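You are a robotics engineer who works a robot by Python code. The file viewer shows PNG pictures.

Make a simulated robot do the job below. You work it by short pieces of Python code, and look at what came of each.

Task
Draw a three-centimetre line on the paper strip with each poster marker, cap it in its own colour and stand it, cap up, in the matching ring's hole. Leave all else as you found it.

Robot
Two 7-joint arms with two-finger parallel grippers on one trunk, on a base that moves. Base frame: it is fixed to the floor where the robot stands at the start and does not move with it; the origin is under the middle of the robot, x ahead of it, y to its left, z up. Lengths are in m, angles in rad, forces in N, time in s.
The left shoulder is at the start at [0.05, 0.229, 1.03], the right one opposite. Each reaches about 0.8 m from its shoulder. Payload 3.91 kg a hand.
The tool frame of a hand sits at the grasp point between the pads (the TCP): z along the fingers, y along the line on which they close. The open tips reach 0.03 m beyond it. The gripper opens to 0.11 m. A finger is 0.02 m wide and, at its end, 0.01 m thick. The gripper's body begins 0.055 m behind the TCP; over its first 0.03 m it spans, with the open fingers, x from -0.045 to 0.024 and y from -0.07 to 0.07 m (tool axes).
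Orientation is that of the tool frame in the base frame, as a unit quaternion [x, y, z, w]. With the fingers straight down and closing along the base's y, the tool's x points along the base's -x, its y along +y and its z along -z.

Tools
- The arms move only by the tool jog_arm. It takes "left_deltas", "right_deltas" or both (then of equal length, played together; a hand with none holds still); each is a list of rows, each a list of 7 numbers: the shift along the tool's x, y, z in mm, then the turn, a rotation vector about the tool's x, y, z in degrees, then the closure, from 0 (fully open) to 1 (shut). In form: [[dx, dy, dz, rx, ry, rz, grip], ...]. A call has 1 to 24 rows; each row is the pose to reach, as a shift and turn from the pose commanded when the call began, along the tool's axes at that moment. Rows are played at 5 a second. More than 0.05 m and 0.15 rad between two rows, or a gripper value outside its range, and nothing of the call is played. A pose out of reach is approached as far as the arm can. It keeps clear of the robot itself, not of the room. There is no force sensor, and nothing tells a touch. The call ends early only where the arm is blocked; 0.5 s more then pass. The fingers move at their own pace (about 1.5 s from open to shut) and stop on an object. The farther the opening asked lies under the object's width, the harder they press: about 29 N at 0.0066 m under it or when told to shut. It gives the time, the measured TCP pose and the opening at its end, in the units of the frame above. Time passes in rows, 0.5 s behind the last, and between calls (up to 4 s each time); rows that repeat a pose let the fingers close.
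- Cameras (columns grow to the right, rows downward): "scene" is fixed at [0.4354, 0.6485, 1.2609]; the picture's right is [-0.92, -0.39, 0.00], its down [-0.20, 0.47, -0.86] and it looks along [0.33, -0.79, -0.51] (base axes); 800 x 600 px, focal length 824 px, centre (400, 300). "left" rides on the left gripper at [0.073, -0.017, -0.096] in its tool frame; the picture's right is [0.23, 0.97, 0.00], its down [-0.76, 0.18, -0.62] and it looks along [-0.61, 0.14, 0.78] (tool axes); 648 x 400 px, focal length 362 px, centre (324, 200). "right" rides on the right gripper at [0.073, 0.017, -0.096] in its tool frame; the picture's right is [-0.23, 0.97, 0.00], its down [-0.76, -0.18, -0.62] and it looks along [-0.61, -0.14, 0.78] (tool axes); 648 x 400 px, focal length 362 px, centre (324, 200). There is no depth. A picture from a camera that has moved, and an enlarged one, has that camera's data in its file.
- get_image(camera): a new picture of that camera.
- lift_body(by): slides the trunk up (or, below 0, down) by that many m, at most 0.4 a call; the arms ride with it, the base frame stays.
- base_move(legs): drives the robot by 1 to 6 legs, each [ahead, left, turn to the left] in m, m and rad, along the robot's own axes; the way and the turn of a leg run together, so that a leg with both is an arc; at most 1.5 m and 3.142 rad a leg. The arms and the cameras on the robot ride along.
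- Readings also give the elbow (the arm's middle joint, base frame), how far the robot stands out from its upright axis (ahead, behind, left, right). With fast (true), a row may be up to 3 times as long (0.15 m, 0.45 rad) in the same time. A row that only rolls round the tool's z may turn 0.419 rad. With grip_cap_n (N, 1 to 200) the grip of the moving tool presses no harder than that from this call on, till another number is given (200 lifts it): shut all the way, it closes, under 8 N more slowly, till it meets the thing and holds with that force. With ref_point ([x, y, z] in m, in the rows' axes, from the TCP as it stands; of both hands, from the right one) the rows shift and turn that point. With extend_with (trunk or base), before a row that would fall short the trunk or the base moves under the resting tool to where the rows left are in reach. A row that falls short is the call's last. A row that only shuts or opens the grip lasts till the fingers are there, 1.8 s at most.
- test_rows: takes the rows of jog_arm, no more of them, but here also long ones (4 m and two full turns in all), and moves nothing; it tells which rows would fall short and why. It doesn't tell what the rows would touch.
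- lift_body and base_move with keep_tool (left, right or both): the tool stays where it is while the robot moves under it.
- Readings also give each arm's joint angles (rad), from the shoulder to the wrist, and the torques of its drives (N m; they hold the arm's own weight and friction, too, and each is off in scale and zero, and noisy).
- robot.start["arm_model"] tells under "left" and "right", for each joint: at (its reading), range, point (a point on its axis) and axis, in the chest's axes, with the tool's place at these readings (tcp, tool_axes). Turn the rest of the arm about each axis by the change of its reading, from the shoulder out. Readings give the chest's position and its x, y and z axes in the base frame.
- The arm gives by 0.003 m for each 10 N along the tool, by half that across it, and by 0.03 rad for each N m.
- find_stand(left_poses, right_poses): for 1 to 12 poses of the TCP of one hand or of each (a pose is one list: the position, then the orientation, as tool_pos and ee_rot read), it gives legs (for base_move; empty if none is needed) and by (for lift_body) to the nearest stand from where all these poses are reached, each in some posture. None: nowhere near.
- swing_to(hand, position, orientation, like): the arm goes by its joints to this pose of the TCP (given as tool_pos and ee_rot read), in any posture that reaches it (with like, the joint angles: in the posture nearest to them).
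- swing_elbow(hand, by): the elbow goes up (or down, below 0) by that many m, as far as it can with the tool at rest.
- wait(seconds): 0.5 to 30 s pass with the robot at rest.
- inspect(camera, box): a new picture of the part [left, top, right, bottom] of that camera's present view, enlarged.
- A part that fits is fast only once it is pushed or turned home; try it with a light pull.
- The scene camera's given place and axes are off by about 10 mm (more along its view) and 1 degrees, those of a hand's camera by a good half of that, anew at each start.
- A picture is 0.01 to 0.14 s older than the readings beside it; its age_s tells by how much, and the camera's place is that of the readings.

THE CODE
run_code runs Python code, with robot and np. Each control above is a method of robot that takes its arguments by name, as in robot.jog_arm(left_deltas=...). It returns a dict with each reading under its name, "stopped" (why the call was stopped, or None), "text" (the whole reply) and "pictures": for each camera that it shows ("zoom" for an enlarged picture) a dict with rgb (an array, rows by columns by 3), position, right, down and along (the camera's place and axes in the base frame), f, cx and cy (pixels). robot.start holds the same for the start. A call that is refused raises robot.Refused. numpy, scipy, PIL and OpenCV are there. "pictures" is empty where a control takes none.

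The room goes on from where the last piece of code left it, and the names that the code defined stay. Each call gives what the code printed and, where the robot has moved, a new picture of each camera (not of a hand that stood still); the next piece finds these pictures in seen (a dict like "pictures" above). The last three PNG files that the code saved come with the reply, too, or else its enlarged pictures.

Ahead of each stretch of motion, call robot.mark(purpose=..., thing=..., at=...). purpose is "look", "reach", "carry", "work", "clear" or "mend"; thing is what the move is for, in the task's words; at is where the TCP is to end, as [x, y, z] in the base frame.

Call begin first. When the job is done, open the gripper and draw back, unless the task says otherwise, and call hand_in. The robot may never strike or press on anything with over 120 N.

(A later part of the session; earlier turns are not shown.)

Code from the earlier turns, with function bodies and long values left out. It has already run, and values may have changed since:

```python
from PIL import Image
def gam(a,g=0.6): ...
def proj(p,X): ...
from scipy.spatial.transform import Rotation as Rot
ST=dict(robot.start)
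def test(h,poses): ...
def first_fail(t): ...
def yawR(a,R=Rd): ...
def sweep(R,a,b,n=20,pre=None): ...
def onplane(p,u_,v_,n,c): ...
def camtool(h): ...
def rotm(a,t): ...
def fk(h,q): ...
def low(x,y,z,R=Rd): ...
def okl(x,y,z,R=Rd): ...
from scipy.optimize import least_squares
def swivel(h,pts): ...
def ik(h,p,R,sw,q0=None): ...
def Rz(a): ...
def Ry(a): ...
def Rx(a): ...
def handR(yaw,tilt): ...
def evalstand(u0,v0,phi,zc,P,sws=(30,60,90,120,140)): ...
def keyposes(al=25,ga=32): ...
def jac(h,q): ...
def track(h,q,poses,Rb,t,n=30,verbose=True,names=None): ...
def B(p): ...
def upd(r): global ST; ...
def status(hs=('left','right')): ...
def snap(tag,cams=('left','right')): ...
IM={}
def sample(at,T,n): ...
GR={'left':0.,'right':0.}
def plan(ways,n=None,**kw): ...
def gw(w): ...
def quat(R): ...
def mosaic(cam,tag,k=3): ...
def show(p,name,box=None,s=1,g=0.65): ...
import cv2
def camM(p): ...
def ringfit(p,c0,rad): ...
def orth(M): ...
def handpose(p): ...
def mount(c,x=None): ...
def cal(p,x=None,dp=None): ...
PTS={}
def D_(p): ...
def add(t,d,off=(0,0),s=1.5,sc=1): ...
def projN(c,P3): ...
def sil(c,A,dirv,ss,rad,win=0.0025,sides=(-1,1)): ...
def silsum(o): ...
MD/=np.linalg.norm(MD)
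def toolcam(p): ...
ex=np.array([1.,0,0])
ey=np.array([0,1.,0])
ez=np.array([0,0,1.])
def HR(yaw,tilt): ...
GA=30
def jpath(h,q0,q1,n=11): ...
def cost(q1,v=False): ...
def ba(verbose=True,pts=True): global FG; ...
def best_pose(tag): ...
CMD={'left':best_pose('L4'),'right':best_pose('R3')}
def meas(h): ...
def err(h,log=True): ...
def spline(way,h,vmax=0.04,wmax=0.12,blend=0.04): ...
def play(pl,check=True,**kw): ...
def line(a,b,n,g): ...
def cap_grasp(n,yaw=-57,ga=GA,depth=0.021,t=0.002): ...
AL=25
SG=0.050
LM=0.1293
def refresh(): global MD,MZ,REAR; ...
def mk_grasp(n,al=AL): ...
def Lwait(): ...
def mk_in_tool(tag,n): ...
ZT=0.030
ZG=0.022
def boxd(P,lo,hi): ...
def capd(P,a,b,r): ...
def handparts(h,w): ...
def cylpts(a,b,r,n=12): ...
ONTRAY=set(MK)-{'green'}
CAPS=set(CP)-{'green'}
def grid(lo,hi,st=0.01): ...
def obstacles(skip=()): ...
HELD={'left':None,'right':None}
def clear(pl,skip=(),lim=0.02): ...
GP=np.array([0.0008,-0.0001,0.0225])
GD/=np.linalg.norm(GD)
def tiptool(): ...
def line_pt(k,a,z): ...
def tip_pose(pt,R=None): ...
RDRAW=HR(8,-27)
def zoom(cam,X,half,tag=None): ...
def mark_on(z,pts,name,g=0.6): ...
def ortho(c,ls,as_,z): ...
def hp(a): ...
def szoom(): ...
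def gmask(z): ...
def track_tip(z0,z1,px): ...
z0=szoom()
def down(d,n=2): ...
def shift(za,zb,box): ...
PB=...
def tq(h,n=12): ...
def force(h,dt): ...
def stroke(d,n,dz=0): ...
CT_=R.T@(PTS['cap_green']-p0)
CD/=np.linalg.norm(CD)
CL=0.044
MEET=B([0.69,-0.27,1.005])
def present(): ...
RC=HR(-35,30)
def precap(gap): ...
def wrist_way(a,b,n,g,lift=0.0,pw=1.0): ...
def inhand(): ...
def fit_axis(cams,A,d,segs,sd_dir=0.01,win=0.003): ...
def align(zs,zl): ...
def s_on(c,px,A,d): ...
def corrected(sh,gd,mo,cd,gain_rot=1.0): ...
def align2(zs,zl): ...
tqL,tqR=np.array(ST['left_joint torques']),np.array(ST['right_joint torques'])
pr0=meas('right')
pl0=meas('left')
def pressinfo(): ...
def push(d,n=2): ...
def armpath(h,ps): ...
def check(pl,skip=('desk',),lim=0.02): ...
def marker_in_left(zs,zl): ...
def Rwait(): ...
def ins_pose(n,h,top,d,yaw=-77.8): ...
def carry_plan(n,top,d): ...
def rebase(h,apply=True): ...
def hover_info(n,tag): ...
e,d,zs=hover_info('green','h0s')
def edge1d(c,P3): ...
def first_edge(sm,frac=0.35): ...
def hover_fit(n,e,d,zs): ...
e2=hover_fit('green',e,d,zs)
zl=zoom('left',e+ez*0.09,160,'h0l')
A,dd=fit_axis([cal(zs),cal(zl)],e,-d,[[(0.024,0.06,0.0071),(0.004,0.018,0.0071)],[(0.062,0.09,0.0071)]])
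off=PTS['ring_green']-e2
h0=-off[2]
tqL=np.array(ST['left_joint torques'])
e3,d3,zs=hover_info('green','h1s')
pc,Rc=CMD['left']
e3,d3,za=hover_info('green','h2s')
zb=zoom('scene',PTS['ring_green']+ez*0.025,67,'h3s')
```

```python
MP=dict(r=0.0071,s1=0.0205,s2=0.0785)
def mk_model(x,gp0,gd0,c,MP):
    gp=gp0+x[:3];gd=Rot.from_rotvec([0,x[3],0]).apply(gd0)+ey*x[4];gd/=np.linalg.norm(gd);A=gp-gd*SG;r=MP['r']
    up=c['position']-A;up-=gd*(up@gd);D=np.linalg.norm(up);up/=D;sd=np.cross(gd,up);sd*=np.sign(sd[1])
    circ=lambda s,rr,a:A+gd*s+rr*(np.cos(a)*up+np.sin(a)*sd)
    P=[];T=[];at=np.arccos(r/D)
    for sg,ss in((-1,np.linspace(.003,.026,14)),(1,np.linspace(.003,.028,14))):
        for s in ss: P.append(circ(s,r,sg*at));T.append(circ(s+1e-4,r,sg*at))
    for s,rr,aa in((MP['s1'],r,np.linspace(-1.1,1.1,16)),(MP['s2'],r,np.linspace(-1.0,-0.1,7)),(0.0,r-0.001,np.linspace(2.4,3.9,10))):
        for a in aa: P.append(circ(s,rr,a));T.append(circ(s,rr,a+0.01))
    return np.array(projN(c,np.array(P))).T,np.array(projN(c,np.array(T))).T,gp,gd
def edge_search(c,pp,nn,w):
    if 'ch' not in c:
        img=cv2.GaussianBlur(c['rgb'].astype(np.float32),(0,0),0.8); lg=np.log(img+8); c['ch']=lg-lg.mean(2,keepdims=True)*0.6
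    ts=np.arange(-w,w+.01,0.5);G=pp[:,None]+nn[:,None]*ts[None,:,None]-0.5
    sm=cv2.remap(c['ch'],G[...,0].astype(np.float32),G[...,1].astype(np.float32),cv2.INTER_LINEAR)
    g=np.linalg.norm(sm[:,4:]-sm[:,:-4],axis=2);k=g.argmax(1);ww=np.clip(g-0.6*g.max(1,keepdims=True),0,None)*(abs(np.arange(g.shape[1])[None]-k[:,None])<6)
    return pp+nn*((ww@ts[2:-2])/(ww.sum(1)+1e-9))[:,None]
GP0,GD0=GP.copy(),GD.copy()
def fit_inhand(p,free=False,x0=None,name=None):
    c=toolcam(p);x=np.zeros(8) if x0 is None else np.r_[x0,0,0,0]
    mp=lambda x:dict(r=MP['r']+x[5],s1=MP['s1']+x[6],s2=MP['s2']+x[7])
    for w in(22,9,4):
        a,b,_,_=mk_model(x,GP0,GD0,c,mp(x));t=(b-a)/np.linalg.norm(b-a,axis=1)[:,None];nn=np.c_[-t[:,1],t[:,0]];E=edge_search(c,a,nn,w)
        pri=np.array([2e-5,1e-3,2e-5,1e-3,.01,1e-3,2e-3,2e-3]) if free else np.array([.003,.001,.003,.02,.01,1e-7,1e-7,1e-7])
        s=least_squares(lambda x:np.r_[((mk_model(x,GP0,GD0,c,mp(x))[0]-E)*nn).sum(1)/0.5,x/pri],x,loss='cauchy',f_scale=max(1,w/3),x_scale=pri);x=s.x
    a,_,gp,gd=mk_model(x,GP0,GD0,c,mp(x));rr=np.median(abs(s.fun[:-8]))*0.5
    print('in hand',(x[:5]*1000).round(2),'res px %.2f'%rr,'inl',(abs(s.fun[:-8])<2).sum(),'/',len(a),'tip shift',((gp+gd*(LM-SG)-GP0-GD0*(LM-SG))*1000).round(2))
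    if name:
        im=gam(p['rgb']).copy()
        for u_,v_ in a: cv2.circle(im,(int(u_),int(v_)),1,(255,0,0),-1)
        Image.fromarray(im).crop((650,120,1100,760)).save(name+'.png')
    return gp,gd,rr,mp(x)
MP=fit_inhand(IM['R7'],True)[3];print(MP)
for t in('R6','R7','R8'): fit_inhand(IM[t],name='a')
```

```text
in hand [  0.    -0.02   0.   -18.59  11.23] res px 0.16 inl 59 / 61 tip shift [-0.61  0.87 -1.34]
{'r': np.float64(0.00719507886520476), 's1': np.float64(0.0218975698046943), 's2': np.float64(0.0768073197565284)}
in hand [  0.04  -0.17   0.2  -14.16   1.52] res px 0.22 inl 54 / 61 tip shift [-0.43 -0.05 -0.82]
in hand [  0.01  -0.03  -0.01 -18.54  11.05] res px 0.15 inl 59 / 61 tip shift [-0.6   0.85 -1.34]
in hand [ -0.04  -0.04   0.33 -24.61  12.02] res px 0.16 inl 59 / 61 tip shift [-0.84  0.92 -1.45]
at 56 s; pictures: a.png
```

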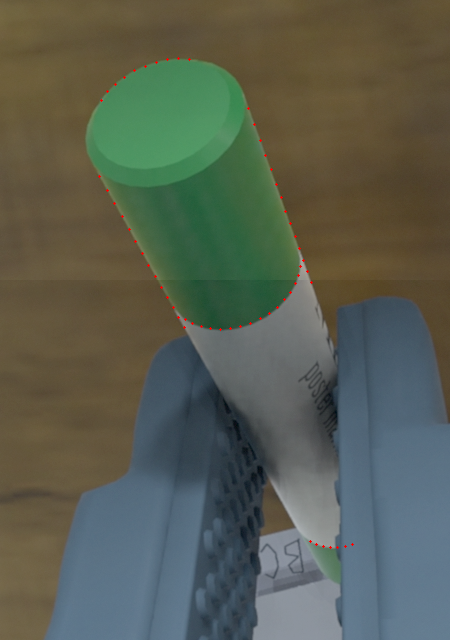

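```python
def fit_inhand(p,free=False,x0=None,name=None):
    c=toolcam(p);x=np.zeros(8) if x0 is None else np.r_[x0,0,0,0]
    mp=lambda x:dict(r=MP['r']+x[5],s1=MP['s1']+x[6],s2=MP['s2']+x[7])
    for w in(22,9,4):
        a,b,_,_=mk_model(x,GP0,GD0,c,mp(x));t=(b-a)/np.linalg.norm(b-a,axis=1)[:,None];nn=np.c_[-t[:,1],t[:,0]];E=edge_search(c,a,nn,w)
        pri=np.array([5e-4,1e-3,5e-4,1e-4,.01,1e-3,2e-3,2e-3]) if free else np.array([.003,.001,.003,.008,.01,1e-7,1e-7,1e-7])
        s=least_squares(lambda x:np.r_[((mk_model(x,GP0,GD0,c,mp(x))[0]-E)*nn).sum(1)/0.5,x/pri],x,loss='cauchy',f_scale=max(1,w/3),x_scale=pri);x=s.x
    a,_,gp,gd=mk_model(x,GP0,GD0,c,mp(x));rr=np.median(abs(s.fun[:-8]))*0.5
    print('in hand',(x[:5]*1000).round(2),'res px %.2f'%rr,'inl',(abs(s.fun[:-8])<2).sum(),'/',len(a),'tip shift',((gp+gd*(LM-SG)-GP0-GD0*(LM-SG))*1000).round(2))
    if name:
        im=gam(p['rgb']).copy()
        for u_,v_ in a: cv2.circle(im,(int(u_),int(v_)),1,(255,0,0),-1)
        Image.fromarray(im).crop((650,120,1100,760)).save(name+'.png')
    return gp,gd,rr,mp(x)
MP=fit_inhand(IM['R7'],True)[3];print(MP)
F={t:fit_inhand(IM[t]) for t in('R6','R7','R8')}
ZDRAW=0.7488+(RDRAW@(F['R7'][0]+F['R7'][1]*(LM-SG)-GP0-GD0*(LM-SG)))[2];print('ZDRAW',ZDRAW)
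def cap_grasp(n,yaw=-57,ga=GA,depth=0.0205,t=0.002):
    R=HR(yaw,ga); f=Rz(35.8+yaw)@ex
    tip=PTS['cap_'+n].copy();tip[2]=0.7972-depth;tip+=f*t
    return tip-R[:,2]*ZT,R
def to_cap_plan(n):
    pc,Rc=CMD['left'];pg,Rg=cap_grasp(n);g0=GR['left'];g=gw(0.028)
    mid=pc*0.6+pg*0.4;mid[2]=pc[2]+0.05
    return plan({'left':[(pc+ez*0.04,Rc,g0,2),(mid,HR(-68,30),g),(pg-Rg[:,2]*0.07+ez*0.02,Rg,g),(pg-Rg[:,2]*0.035,Rg,g,2)]})
pl=to_cap_plan('pink');o=check(pl)
```

```text
in hand [ 0.55 -0.11  0.04 -0.    5.45] res px 0.13 inl 60 / 61 tip shift [0.55 0.32 0.04]
{'r': np.float64(0.007155068674959842), 's1': np.float64(0.02196236576350724), 's2': np.float64(0.07912173122869552)}
in hand [ 0.55 -0.24  0.23  3.12 -3.36] res px 0.19 inl 57 / 61 tip shift [ 0.66 -0.5   0.45]
in hand [ 0.55 -0.11  0.04  0.03  5.34] res px 0.15 inl 60 / 61 tip shift [0.55 0.31 0.04]
in hand [ 0.51 -0.15  0.4  -5.5   5.73] res px 0.13 inl 60 / 61 tip shift [0.32 0.31 0.01]
ZDRAW 0.7490166550155746
rows 15 close: [('l-fing/st_green', 2, 0), ('l-fing/cap_pink', 16, 14)]
left margin 0.20 end elbow [0.55 0.01 1.08]; right margin 0.60 end elbow [ 0.36 -0.61  1.1 ]; arms: []
at 56 s; pictures: none, as the robot has not moved
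```

```python
def cap_in_tool(n,tag):
    p=mosaic('left',tag);p0,R=handpose(p);c=toolcam(p)
    A=R.T@(PTS['cap_'+n]-p0);d=R.T@(-ez)
    o=sil(c,A,d,np.linspace(0.003,0.04,26),0.0078,0.003)
    s=least_squares(lambda x:np.r_[(x[0]+x[1]*(o[:,0]-0.015)+o[:,1]*0.0078-o[:,2])/0.0001,x[1]/0.005],[np.median(o[:,2]-o[:,1]*0.0078),0],loss='cauchy',x_scale=[1e-3,1e-2])
    nn=np.cross(d,A-c['position']);nn/=np.linalg.norm(nn);A=A+ey*s.x[0]/nn[1]
    print('cap top in tool',(A*1000).round(1),'lateral %.2f'%(s.x[0]*1e3),'inl',(abs(s.fun)<3).sum(),'/',len(o))
    return A,d
def go_cap(n):
    pl=to_cap_plan(n);robot.mark(purpose='reach',thing=n+' cap',at=list(cap_grasp(n)[0]));play(pl);err('left')
    return cap_in_tool(n,'cap_'+n)
A,d=go_cap('pink');pg,Rg=cap_grasp('pink');print('wanted',Rg.T@(PTS['cap_pink']-pg)*1000,'by cmd',CMD['left'][1].T@(PTS['cap_pink']-CMD['left'][0])*1000)
status(('left',))
```

```text
left meas-cmd (tool; mm, mrad) [-0.4  1.4  1.7 -0.5  0.5  3. ]
cap top in tool [-8.2 -0.8 44.5] lateral -0.56 inl 36 / 52
wanted [-8.5173  0.     11.2476] by cmd [-8.5173  0.     46.2476]
left tcp [ 0.7984 -0.2842  0.8314] w 0.028 elbow [0.552 0.015 1.073] q [ 1.76  0.56 -2.04  1.2   1.92 -0.78 -0.11] sw 112
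t 59.7 chest [ 0.1221 -0.2349  1.0287] [0.2388, -0.1216, 0.264] [0.684, 0.295, 0.452, 0.339]
at 60 s; pictures: scene, left, 731_zoom.png, 732_zoom.png, 733_zoom.png
```

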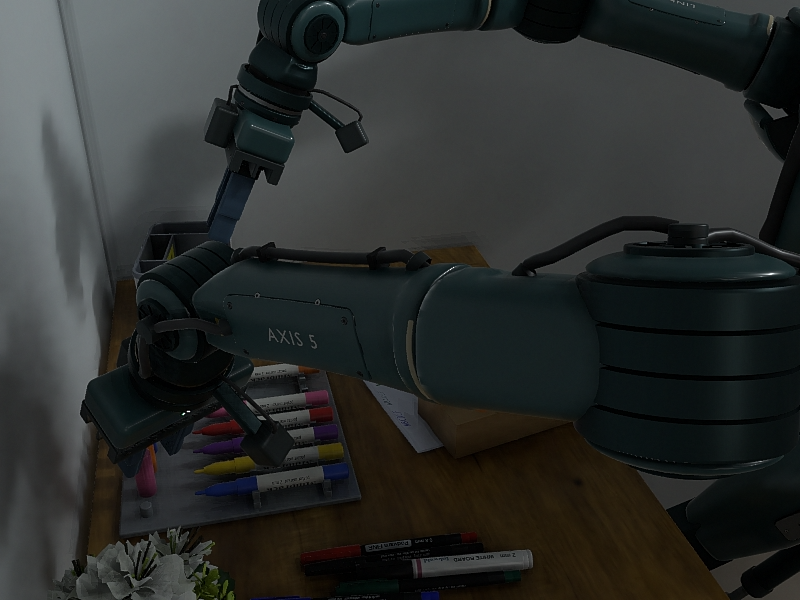

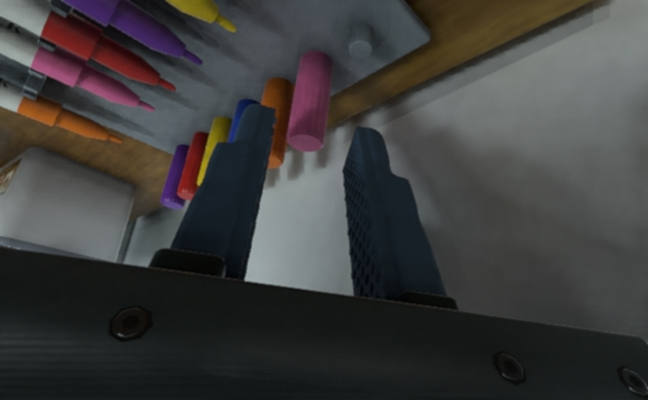

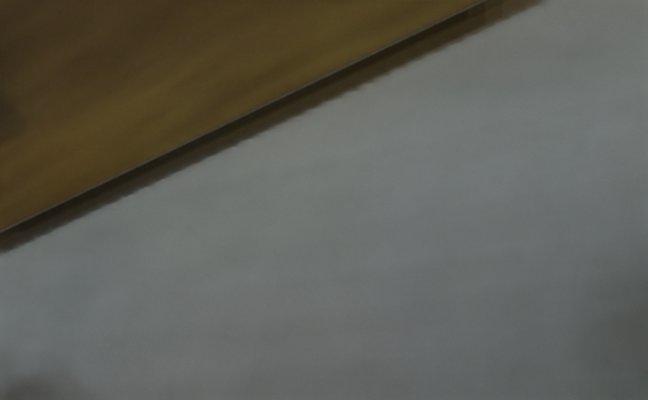

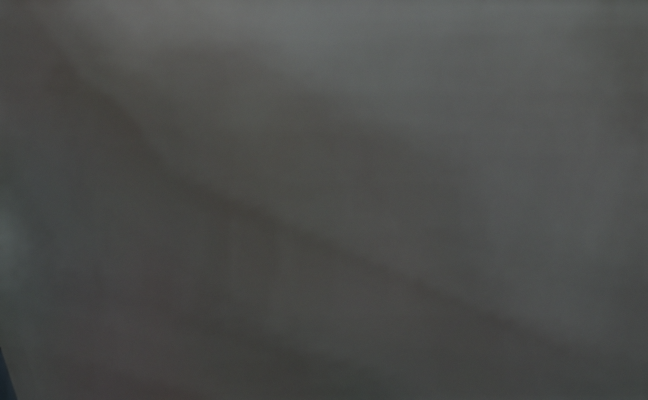

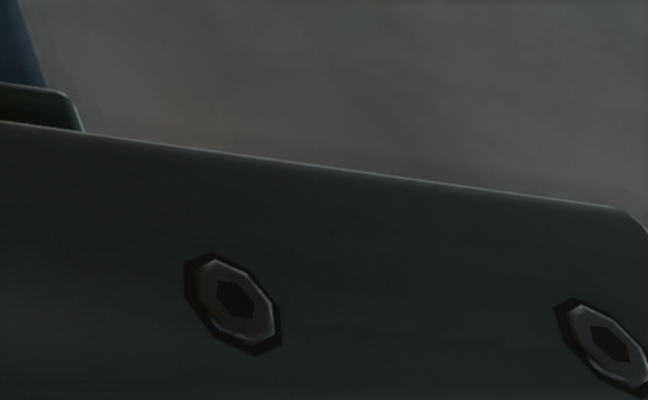

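```python
CPm=dict(r=0.0078,L=0.0425,rt=0.0072)
TOP0,TD0=np.array([-0.0093,0.,0.0114]),np.array([0.5052,0,0.863]);TD0/=np.linalg.norm(TD0)
def cap_model(x,c,m):
    A=TOP0+x[:3];d=Rot.from_rotvec([0,x[3],0]).apply(TD0)+ey*x[4];d/=np.linalg.norm(d);r=m['r']
    up=c['position']-A;up-=d*(up@d);D=np.linalg.norm(up);up/=D;sd=np.cross(d,up);sd*=np.sign(sd[1])
    circ=lambda s,rr,a:A+d*s+rr*(np.cos(a)*up+np.sin(a)*sd);P=[];T=[];at=np.arccos(r/D)
    for sg,ss in((-1,np.linspace(.03,.041,8)),(1,np.linspace(.026,.041,10))):
        for s in ss: P.append(circ(s,r,sg*at));T.append(circ(s+1e-4,r,sg*at))
    for s,rr,aa in((m['L'],r,np.linspace(-1.0,1.0,16)),(0.0,m['rt'],np.linspace(2.4,3.9,12)),(0.0,m['rt'],np.linspace(-.9,.9,10))):
        for a in aa: P.append(circ(s,rr,a));T.append(circ(s,rr,a+0.01))
    return np.array(projN(c,np.array(P))).T,np.array(projN(c,np.array(T))).T,A,d
def fit_cap(p,free=False,name=None):
    c=toolcam(p);x=np.zeros(8);mp=lambda x:dict(r=CPm['r']+x[5],L=CPm['L']+x[6],rt=CPm['rt']+x[7])
    for w in(20,9,4):
        a,b,_,_=cap_model(x,c,mp(x));t=(b-a)/np.linalg.norm(b-a,axis=1)[:,None];nn=np.c_[-t[:,1],t[:,0]];E=edge_search(c,a,nn,w)
        pri=np.array([3e-4,1e-3,3e-4,1e-4,.01,1e-3,2e-3,1e-3]) if free else np.array([.002,.0005,.002,.005,.01,1e-7,1e-7,1e-7])
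        s=least_squares(lambda x:np.r_[((cap_model(x,c,mp(x))[0]-E)*nn).sum(1)/0.5,x/pri],x,loss='cauchy',f_scale=max(1,w/3),x_scale=pri);x=s.x
    a,_,A,d=cap_model(x,c,mp(x));print('cap in hand',(x[:5]*1000).round(2),'inl',(abs(s.fun[:-8])<2).sum(),'/',len(a))
    if name:
        im=gam(p['rgb']).copy()
        for u_,v_ in a: cv2.circle(im,(int(u_),int(v_)),1,(255,0,0),-1)
        Image.fromarray(im).crop((780,180,1100,660)).save(name+'.png')
    return A,d,mp(x)
CPm=fit_cap(IM['c0l'],True)[2];print(CPm);fit_cap(IM['L6']);fit_cap(IM['c0l'])
def Lwait():
    R=HR(-50,25);return B([0.675,-0.17,1.11])-R[:,2]*ZT,R
def take_cap(n,A,**kw):
    pg,Rg=cap_grasp(n,**kw);pc,Rc=CMD['left'];want=Rg.T@(PTS['cap_'+n]-pg)
    dl=A-want;cmd=Rc.T@(pg-pc);dl=0.5*(dl+cmd);pt=pc+Rc@dl;g=GR['left']
    play({'left':[(pc+(pt-pc)*f,Rc,g) for f in(0.25,0.6,0.9,1)]+[(pt,Rc,1.)]});err('left')
    print('width',ST['left_width']);assert 0.0135<ST['left_width']<0.0165
    CAPS.discard(n);HELD['left']=(TOP0+TD0*0.006,TOP0+TD0*0.037,0.008)
def to_marker_plan(n,hold=3,al=AL):
    pm,Rm_=mk_grasp(n,al);pl_,Rl_=CMD['left'];pr,Rr=CMD['right'];g=gw(0.017)
    return plan({'left':[(pl_+[0,0,0.05],Rl_,1.,2.5),(pl_+B([-0.04,0.02,0.16]),Rl_,1.),(*Lwait(),1.),(Lwait()[0]+[0,0,1e-4],Lwait()[1],1.,hold*400)],
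             'right':[(pr-[0,0,1e-4],Rr,g,hold*400),(pm+[0,0,0.075],Rm_,g),(pm+[0,0,0.021],Rm_,g,2.5)]})
take_cap('pink',A)
pl=to_marker_plan('pink',2);o,m=check(pl,lim=0.03)
```

```text
cap in hand [-1.51 -0.03 -0.08  0.    1.71] inl 54 / 56
{'r': np.float64(0.00782580995811165), 'L': np.float64(0.04293150410554859), 'rt': np.float64(0.00682684831165181)}
cap in hand [-1.3  -0.11 -0.77 -4.33  6.87] inl 43 / 56
cap in hand [-1.51 -0.03 -0.08  0.06  1.68] inl 54 / 56
left meas-cmd (tool; mm, mrad) [ 0.2  0.7 -0.  -0.4  0.4  4.6]
width 0.015
rows 16 close: [('l-body/wall', 22, 1), ('l-fing/cap_blue', 29, 0), ('l-fing/cap_orange', 5, 0), ('l-held/cap_orange', 11, 0), ('l-fing/mk_yellow', 25, 0), ('r-fing/mk_pink', 6, 15), ('r-fing/mk_red', 5, 15), ('r-fing/mk_orange', 28, 15), ('r-fing/mk_purple', 29, 15)]
left margin 0.46 end elbow [0.45 0.13 1.2 ]; right margin 0.47 end elbow [ 0.38 -0.58  1.06]; arms: []
at 62 s; pictures: scene, left
```

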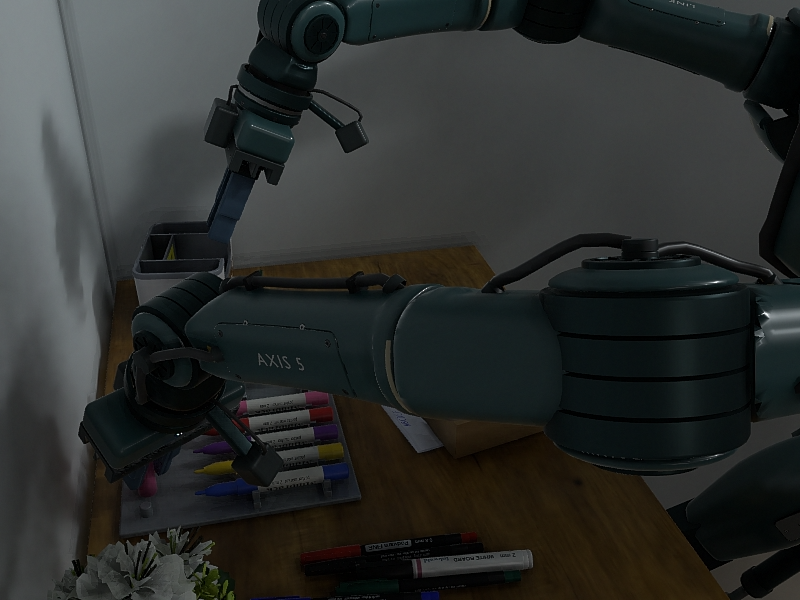

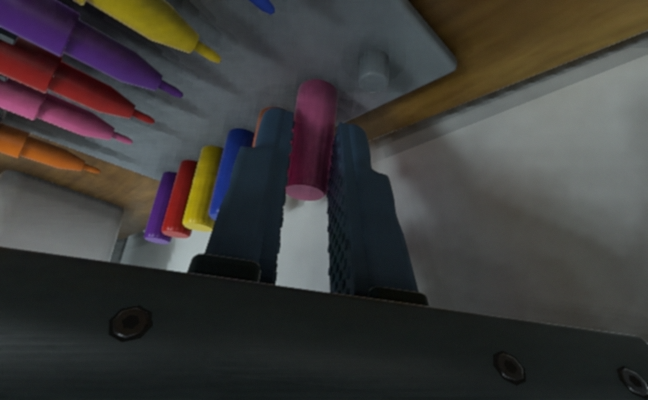

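```python
robot.mark(purpose='reach',thing='pink poster marker',at=list(mk_grasp('pink')[0]))
play(pl);err('left');err('right');status()
mosaic('right','g_pink');X,d=mk_in_tool('g_pink','pink');print('by cmd',CMD['right'][1].T@(REAR['pink']+MD*SG-CMD['right'][0])*1000)
fit_cap(mosaic('left','w_pink'),name='a')
```

```text
left meas-cmd (tool; mm, mrad) [-0.2 -0.3  0.2 -1.5  3.4  3.5]
right meas-cmd (tool; mm, mrad) [ 1.1  1.1  0.2 -2.1 -1.8 -3.2]
left tcp [ 0.6668 -0.1613  1.1369] w 0.0147 elbow [0.453 0.128 1.196] q [ 2.49  0.87 -1.96  1.54  2.08 -1.49  0.13] sw 98
right tcp [ 0.6834 -0.3894  0.809 ] w 0.0168 elbow [ 0.381 -0.578  1.061] q [ 1.69  0.07 -1.92  1.24  1.44 -1.    0.9 ] sw 110
t 65.1 chest [ 0.1221 -0.2336  1.0299] [0.2388, -0.1216, 0.264] [0.607, 0.295, 0.523, 0.302]
lateral 0.36 mm, slope 1.1 mrad, dia 14.19, res 0.01
grip point in tool [ 7.8176 -0.7873 40.8473] dir [-0.9055 -0.0027  0.4243]
by cmd [ 8.875  -0.     41.0325]
cap in hand [-1.09 -0.1  -0.13 -8.53  2.01] inl 52 / 56
at 65 s; pictures: scene, right, left, a.png
```

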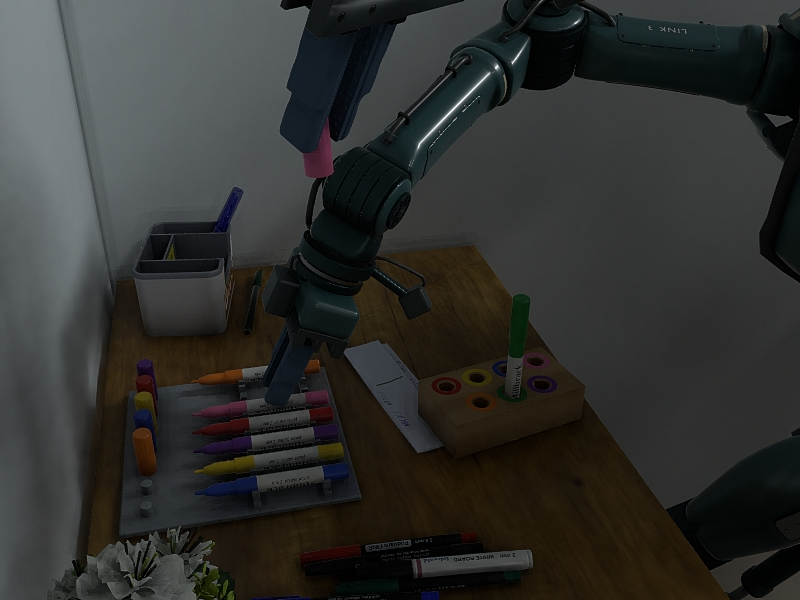

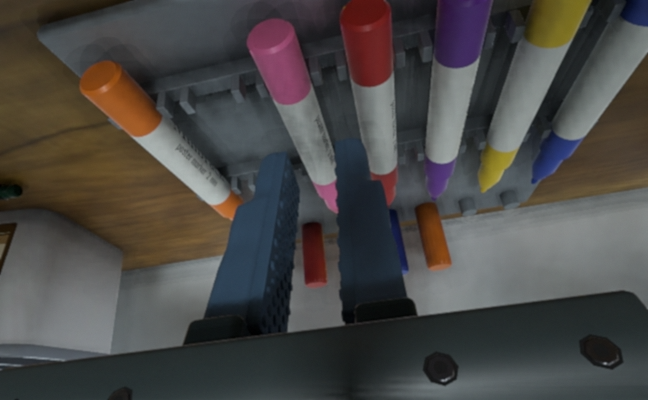

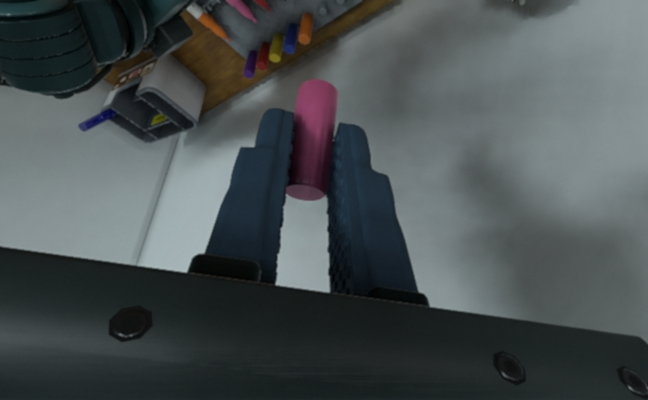

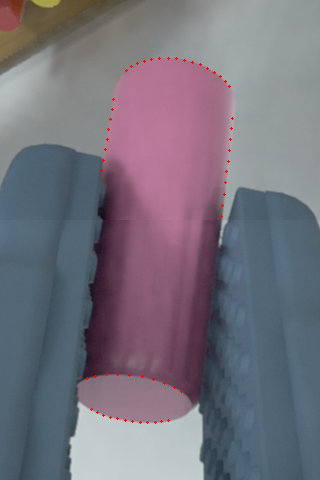

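```python
def take_marker(n,X):
    global GP,GD
    pc,Rc=CMD['right'];cmd=Rc.T@(REAR[n]+MD*SG-pc);dl=np.array([(X[0]+cmd[0])/2,X[1],(X[2]+cmd[2])/2])-[0,0,ZG];g=GR['right'];pt=pc+Rc@dl;lat=Rc[:,1]*dl[1]
    play({'right':[(pc+lat+(pt-pc-lat)*f,Rc,g) for f in(0.1,0.4,0.75,1)]});err('right')
    mosaic('right','gg_'+n);X2,_=mk_in_tool('gg_'+n,n);assert abs(X2[1])<0.002
    pt=pt+Rc[:,1]*X2[1]*(abs(X2[1])>0.0005)
    play({'right':([(pt,Rc,g)] if abs(X2[1])>0.0005 else [])+[(pt,Rc,1.)]});print('width',ST['right_width']);assert 0.0115<ST['right_width']<0.0145
    GP,GD,rr,_=fit_inhand(mosaic('right','h_'+n));assert rr<0.5
    ONTRAY.discard(n);HELD['right']=(GP-GD*(SG-0.007),GP+GD*(LM-SG-0.007),0.0072)
def to_paper_plan(k,lift=0.04):
    pc,Rc=CMD['right'];hov=tip_pose(line_pt(k,0.0065,0.764))
    return plan({'right':[(pc+[0,0,lift],Rc,1.,2),(*tip_pose(line_pt(k,-0.015,0.815)),1.),(*hov,1.,1.5)]})
take_marker('pink',X)
pl=to_paper_plan(1);o,m=check(pl)
robot.mark(purpose='carry',thing='pink poster marker',at=list(pl['right'][-1][0]))
play(pl);err('right')
GP,GD,rr,_=fit_inhand(mosaic('right','hh_pink'))
def paper_view(k,name='a'):
    z=szoom();p,R=meas('right');t=p+R@tiptool();print('tip',D_(t))
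    for kk,b in PB.items(): print(kk,shift(z0,z,b),end='; ')
    mark_on(z,[t,line_pt(k,0.0065,0.7525),line_pt(k,0.039,0.754)],name);return z
z=paper_view(1)
```

```text
right meas-cmd (tool; mm, mrad) [ 1.1  1.8 -1.2 -1.6 -0.2 -4.1]
lateral 0.50 mm, slope 1.5 mrad, dia 14.46, res 0.01
grip point in tool [-0.5537 -0.5029 23.2689] dir [-0.9062 -0.0029  0.4228]
width 0.0126
in hand [-1.24 -0.1   0.77  2.43  5.42] res px 0.14 inl 60 / 61 tip shift [-1.16  0.33  0.95]
rows 14 close: [('r-fing/mk_red', 3, 0), ('r-held/mk_red', 15, 0)]
left margin 0.48 end elbow [0.45 0.13 1.2 ]; right margin 0.10 end elbow [ 0.38 -0.57  1.06]; arms: []
right meas-cmd (tool; mm, mrad) [ 0.3  1.6  0.7  1.6 -1.1  3.9]
in hand [-1.18 -0.05  0.65  2.73  5.85] res px 0.15 inl 58 / 61 tip shift [-1.09  0.41  0.85]
tip [ 0.593  -0.4299  0.7637]
p1 (array([  6.48, -10.89], dtype=float32), 0.98); p2 (array([ 7.4 , -9.76], dtype=float32), 0.75); text (array([ 3.26, -0.82], dtype=float32), 0.98); blue (array([ 1.16, -1.29], dtype=float32), 0.98); block (array([ 3.09, -1.26], dtype=float32), 0.87); tray (array([ 0.05, -0.04], dtype=float32), 0.99);
at 70 s; pictures: scene, right, a.png
```

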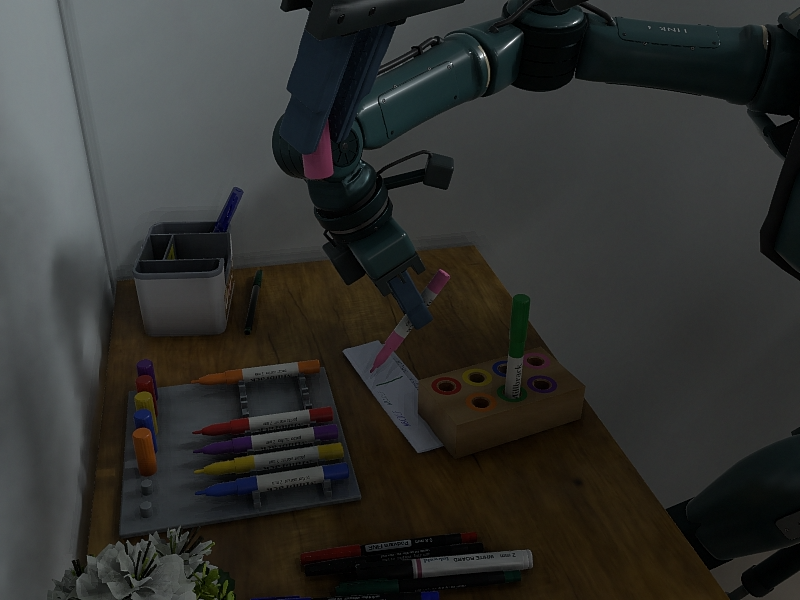

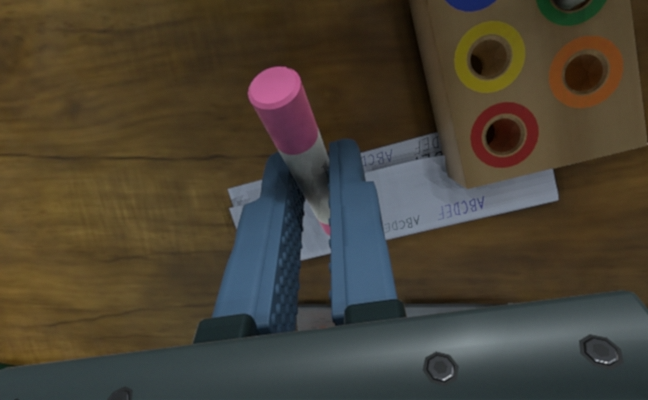

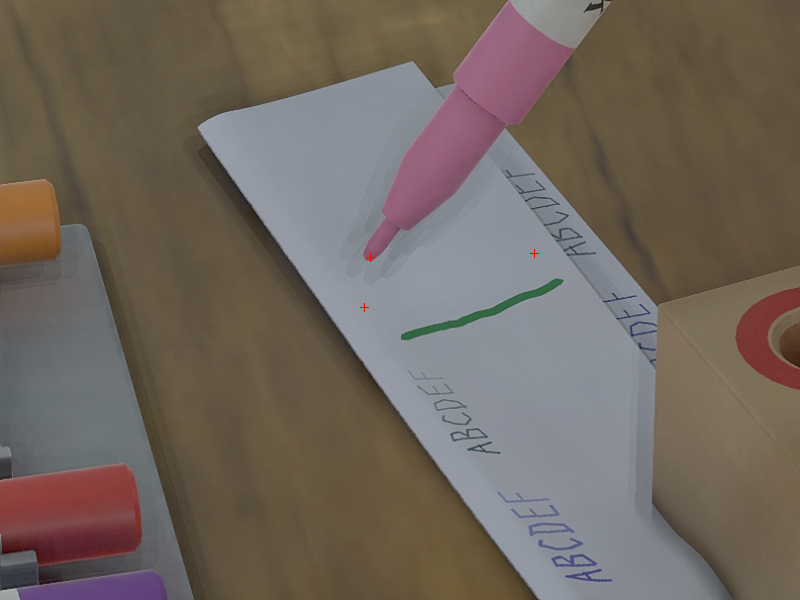

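```python
def draw(n,k,da=0.001,L=0.032,dz=0.0):
    R=RDRAW;a0=0.0065+da;Z_=ZDRAW+dz
    P=lambda a,z:(*tip_pose(line_pt(k,a,z)),1.)
    rows=[P(a0,z) for z in(0.759,0.754,0.751,Z_,Z_)]+[P(a0+L*f,Z_) for f in np.linspace(0,1,9)[1:]]+[P(a0+L,Z_),P(a0+L,Z_+0.005),P(a0+L,Z_+0.017),P(a0+L-0.003,Z_+0.032)]
    o=clear({'right':rows},('desk',),0.012)
    robot.mark(purpose='work',thing='line on the paper strip, '+n,at=list(rows[-5][0]))
    play({'right':rows});err('right')
    z=szoom();IM['line_'+n]=z
    for kk,b in PB.items(): print(kk,shift(z0,z,b)[0],end='; ')
    return z
z=draw('pink',1);show(z,'a')
GP,GD,rr,_=fit_inhand(mosaic('right','d_pink'))
```

```text
rows 17 close: []
right meas-cmd (tool; mm, mrad) [ 0.3  0.1  1.1  2.  -1.5  2.7]
p1 [  5.38 -12.48]; Traceback (most recent call last):
  File "code67", line 12, in <module>
    z=draw('pink',1);show(z,'a')
  File "code67", line 10, in draw
    for kk,b in PB.items(): print(kk,shift(z0,z,b)[0],end='; ')
                                     ~~~~~^^^^^^^^
  File "code40", line 6, in shift
    return np.array([l[0]+sub(*res[l[1],l[0]-1:l[0]+2])-15,l[1]+sub(*res[l[1]-1:l[1]+2,l[0]])-15]).round(2),round(mx,2)
                                                                ~~~^^^^^^^^^^^^^^^^^^^^^^^^^^
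TypeError: shift.<locals>.sub() missing 3 required positional arguments: 'a', 'b', and 'c'
at 74 s; pictures: scene, right, 808_zoom.png
```

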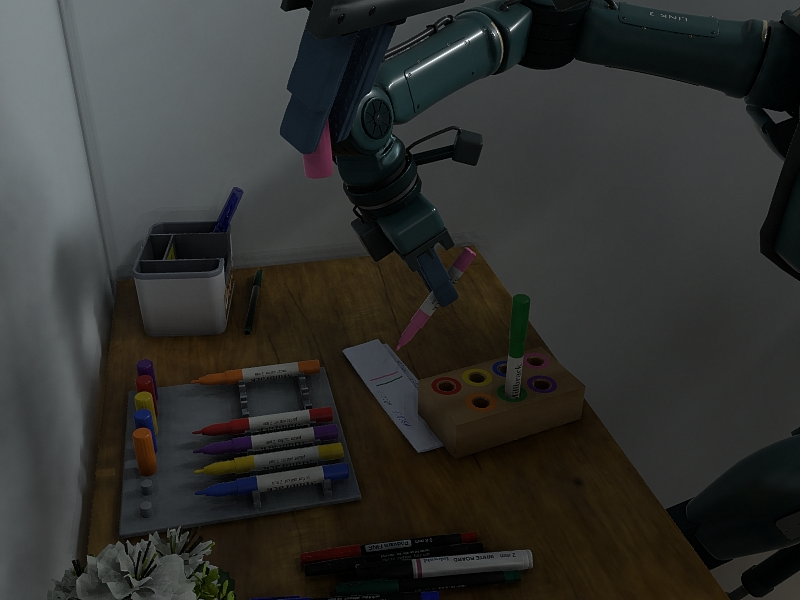

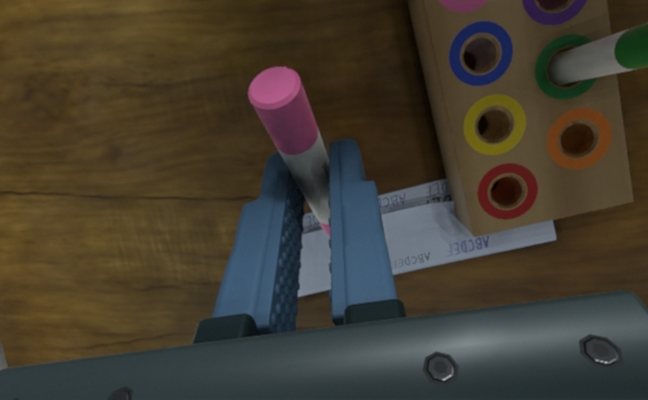

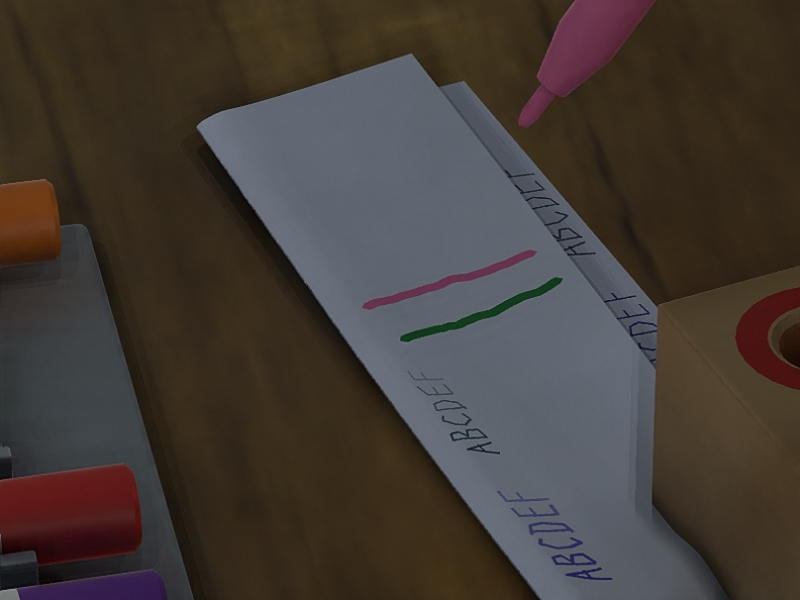

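```python
_shift=shift
def shift(za,zb,box):
    try: return _shift(za,zb,box)
    except Exception: return np.array([np.nan,np.nan]),0
def seam(z,sh,gd,guess):
    """axial distance from the label's upper edge to the cap's mouth, seen by the scene camera"""
    c=cal(z);tc=c['position']-sh;tc-=gd*(tc@gd);tc/=np.linalg.norm(tc)
    ss=np.arange(-0.021,-0.009,0.00005);g=np.linalg.norm(np.diff(edge1d(c,sh+tc*0.0071+np.outer(ss,gd)),axis=0),axis=1);w=ss[np.argmax(cv2.blur(g[:,None],(1,5)))]
    return w
def to_meet():
    global CT_,CD,CL
    wayR=wrist_way(CMD['right'],present(),8,1.,0.06,0.6)
    pl=plan({'right':wayR,'left':[(precap(0.03)[0]+B([-0.01,0.05,0]),RC,1.),(*precap(0.007),1.)]})
    o,m=check(pl)
    assert all(v[0]>0.008 for v in o.values()) and all(v[0]>0.02 for v in m.values())
    return pl
def align(zs,zl,engaged):
    gp,gd,mo,cd=inhand();cs,cl=cal(zs),cal(zl);sh=gp+gd*(0.094-SG)
    if engaged: sg=[[(-0.014,-0.005,0.0070),(0.001,0.011,0.0055)],[(-0.014,-0.005,0.0070),(0.002,0.011,0.0055)]]
    else: sg=[[(-0.014,-0.005,0.0070),(0.001,0.012,0.0055),(0.0265,0.030,0.0016)],[(0.002,0.012,0.0055),(0.027,0.031,0.0016)]]
    sh,gd=fit_axis([cs,cl],sh,gd,sg,sd_dir=0.006)
    mo,cd=fit_axis([cs,cl],mo,cd,[[(-0.013,-0.004,0.0077)],[(-0.011,-0.003,0.0077)]],sd_dir=0.005)
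    off=(sh-mo)-gd*((sh-mo)@gd)
    print('marker dir',D_(gd),'cap dir',D_(cd),'offset',(D_(off)*1000).round(2),'travel %.1f'%((sh-mo)@cd*1000))
    return sh,gd,mo,cd,off
GP,GD,rr,_=fit_inhand(mosaic('right','d_pink'))
CT_,CD,_=fit_cap(IM['w_pink']);CL=CPm['L']
pl=to_meet();robot.mark(purpose='carry',thing='pink poster marker and its cap',at=list(present()[0]))
play(pl);err('left');err('right');status()
zs=zoom('scene',MEET+ez*0.07,100,'c0s');zl=zoom('left',MEET+ez*0.08,108,'c0l_')
gp,gd,mo,cd=inhand();print('kin offset',D_(gp+gd*(LM-SG)-mo)*1000)
sh,gd,mo,cd,off=align(zs,zl,False);mark_on(zs,[sh,mo,sh+gd*(LM-0.094)],'a')
```

```text
in hand [-1.16 -0.08  0.66  3.35  5.07] res px 0.13 inl 58 / 61 tip shift [-1.05  0.32  0.9 ]
cap in hand [-1.09 -0.1  -0.13 -8.53  2.01] inl 52 / 56
rows 23 close: [('r-held/other', 13, 22), ('l-held/other', 12, 22)]
left margin 0.45 end elbow [0.47 0.05 1.23]; right margin 0.20 end elbow [ 0.33 -0.51  0.84]; arms: []
left meas-cmd (tool; mm, mrad) [ 0.6 -0.5 -0.   1.   3.   0.5]
right meas-cmd (tool; mm, mrad) [ 0.2  1.4 -0.5  0.8  0.6 -3. ]
left tcp [ 0.677  -0.2627  1.1378] w 0.0147 elbow [0.467 0.054 1.233] q [ 2.47  0.59 -2.    1.48  2.   -1.31  0.55] sw 114
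right tcp [ 0.6796 -0.2886  0.9945] w 0.0126 elbow [ 0.328 -0.515  0.832] q [ 0.82 -0.08 -0.59  1.18  2.25 -0.81 -1.51] sw 22
t 78.9 chest [ 0.1229 -0.235   1.0303] [0.2388, -0.1216, 0.264] [0.594, 0.295, 0.46, 0.295]
kin offset [-0.4829  0.7057 -7.0258]
  fit n 68 x [-0.7 -0.4 -4.2 -4. ] dr -0.07 res 0.05
  fit n 28 x [0.1 0.6 0.2 0.6] dr 0.07 res 0.08
marker dir [ 0.0012 -0.0013  1.    ] cap dir [-0.0003  0.0016 -1.    ] offset [ 0.03 -0.58 -0.  ] travel 42.3
at 79 s; pictures: scene, right, left, a.png
```

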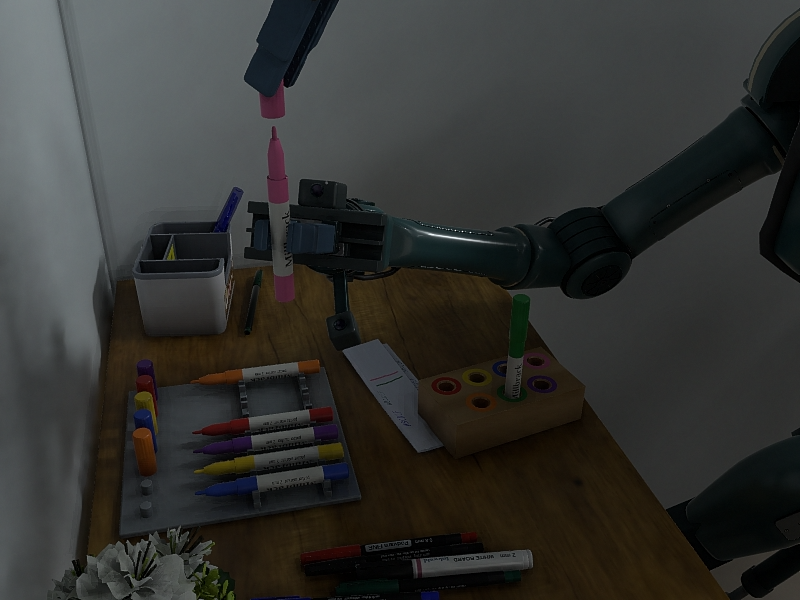

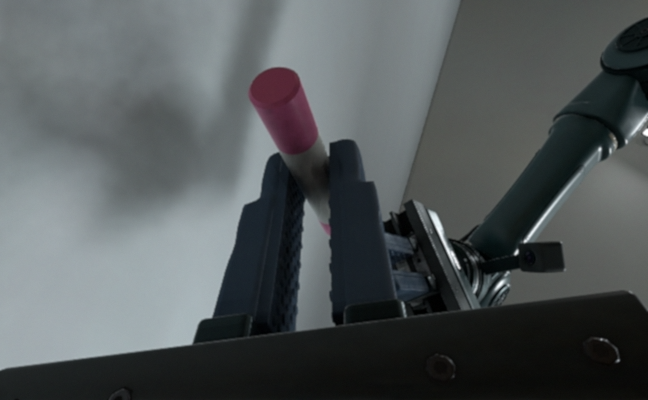

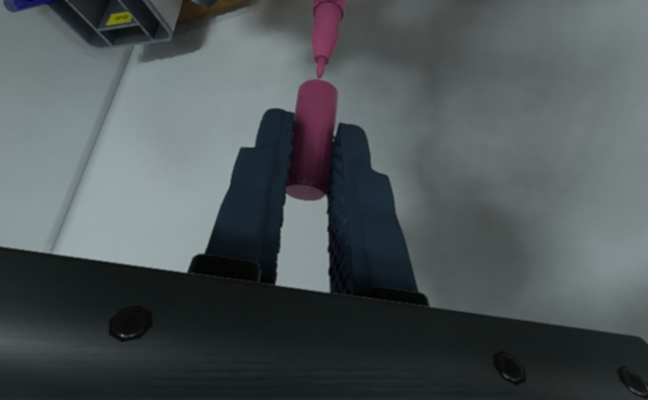

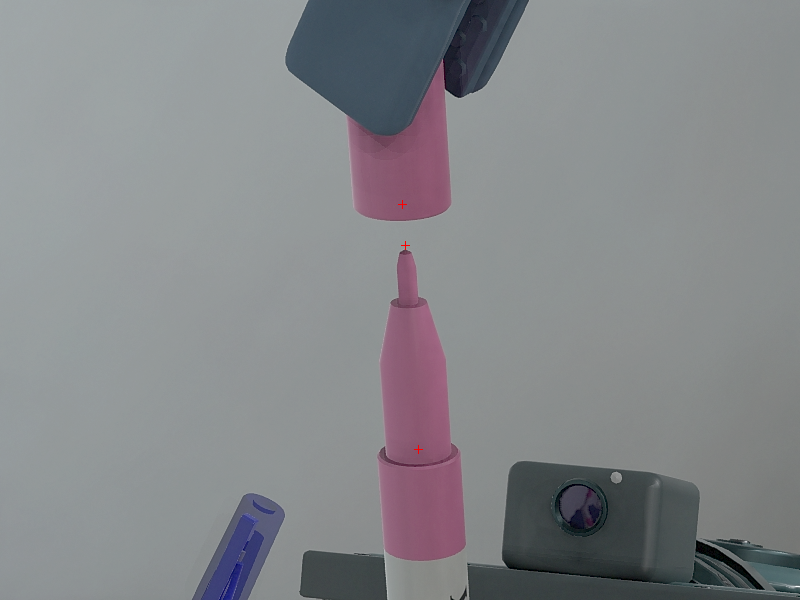

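```python
def seam_img(z,X):
    x,y=proj(cal(z),X);return Image.fromarray(gam(z['rgb'],0.55)).crop((int(x-100),int(y-80),int(x+100),int(y+190))).resize((400,540),Image.LANCZOS)
def press(n,sh,gd,mo,cd):
    global tqL,tqR,pr0,pl0
    trav=(sh-mo)@cd+0.0007;p1_,R1_=corrected(sh,gd,mo,cd,0.5)
    tqL,tqR=np.array(ST['left_joint torques']),np.array(ST['right_joint torques']);pr0=meas('right');pl0=meas('left')
    robot.mark(purpose='work',thing=n+' cap',at=list(p1_-gd*(trav+0.010)))
    ds=[trav-x for x in(0.039,0.031,0.023,0.017,0.011,0.005,0,-0.004,-0.008,-0.010)]
    play({'left':[(p1_-gd*d,R1_,1.) for d in ds]});pressinfo()
    za=zoom('scene',MEET+ez*0.045,67,'p_'+n);gp,g2,_,_=inhand();ia=seam_img(za,gp+g2*0.044)
    play({'left':[(p1_-gd*(trav+x),R1_,1.) for x in(0.006,0.001,-0.002,-0.0035)]});pressinfo()
    zb=zoom('scene',MEET+ez*0.045,67,'q_'+n);gp,g2,_,_=inhand();ib=seam_img(zb,gp+g2*0.044)
    ref=seam_img(IM['c5s'],MEET+ez*0.046)
    W=Image.new('RGB',(1200,540));[W.paste(i,(400*k,0)) for k,i in enumerate((ia,ib,ref))];W.save('seam.png')
press('pink',sh,gd,mo,cd)
```

```text
R moved [ 0.1217 -0.7186 -4.5273] L moved [  0.4397  -1.4416 -47.4273] force L [-0.1  1.6 15.1] R [ -3.2  -3.7 -12.6] 0.0147 0.0126
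R moved [-0.1355  1.4118  0.9053] L moved [  0.613  -0.378 -41.138] force L [-2.2  2.  -0.1] R [-2.  -1.3 -0.6] 0.0147 0.0126
at 82 s; pictures: scene, left, seam.png
```

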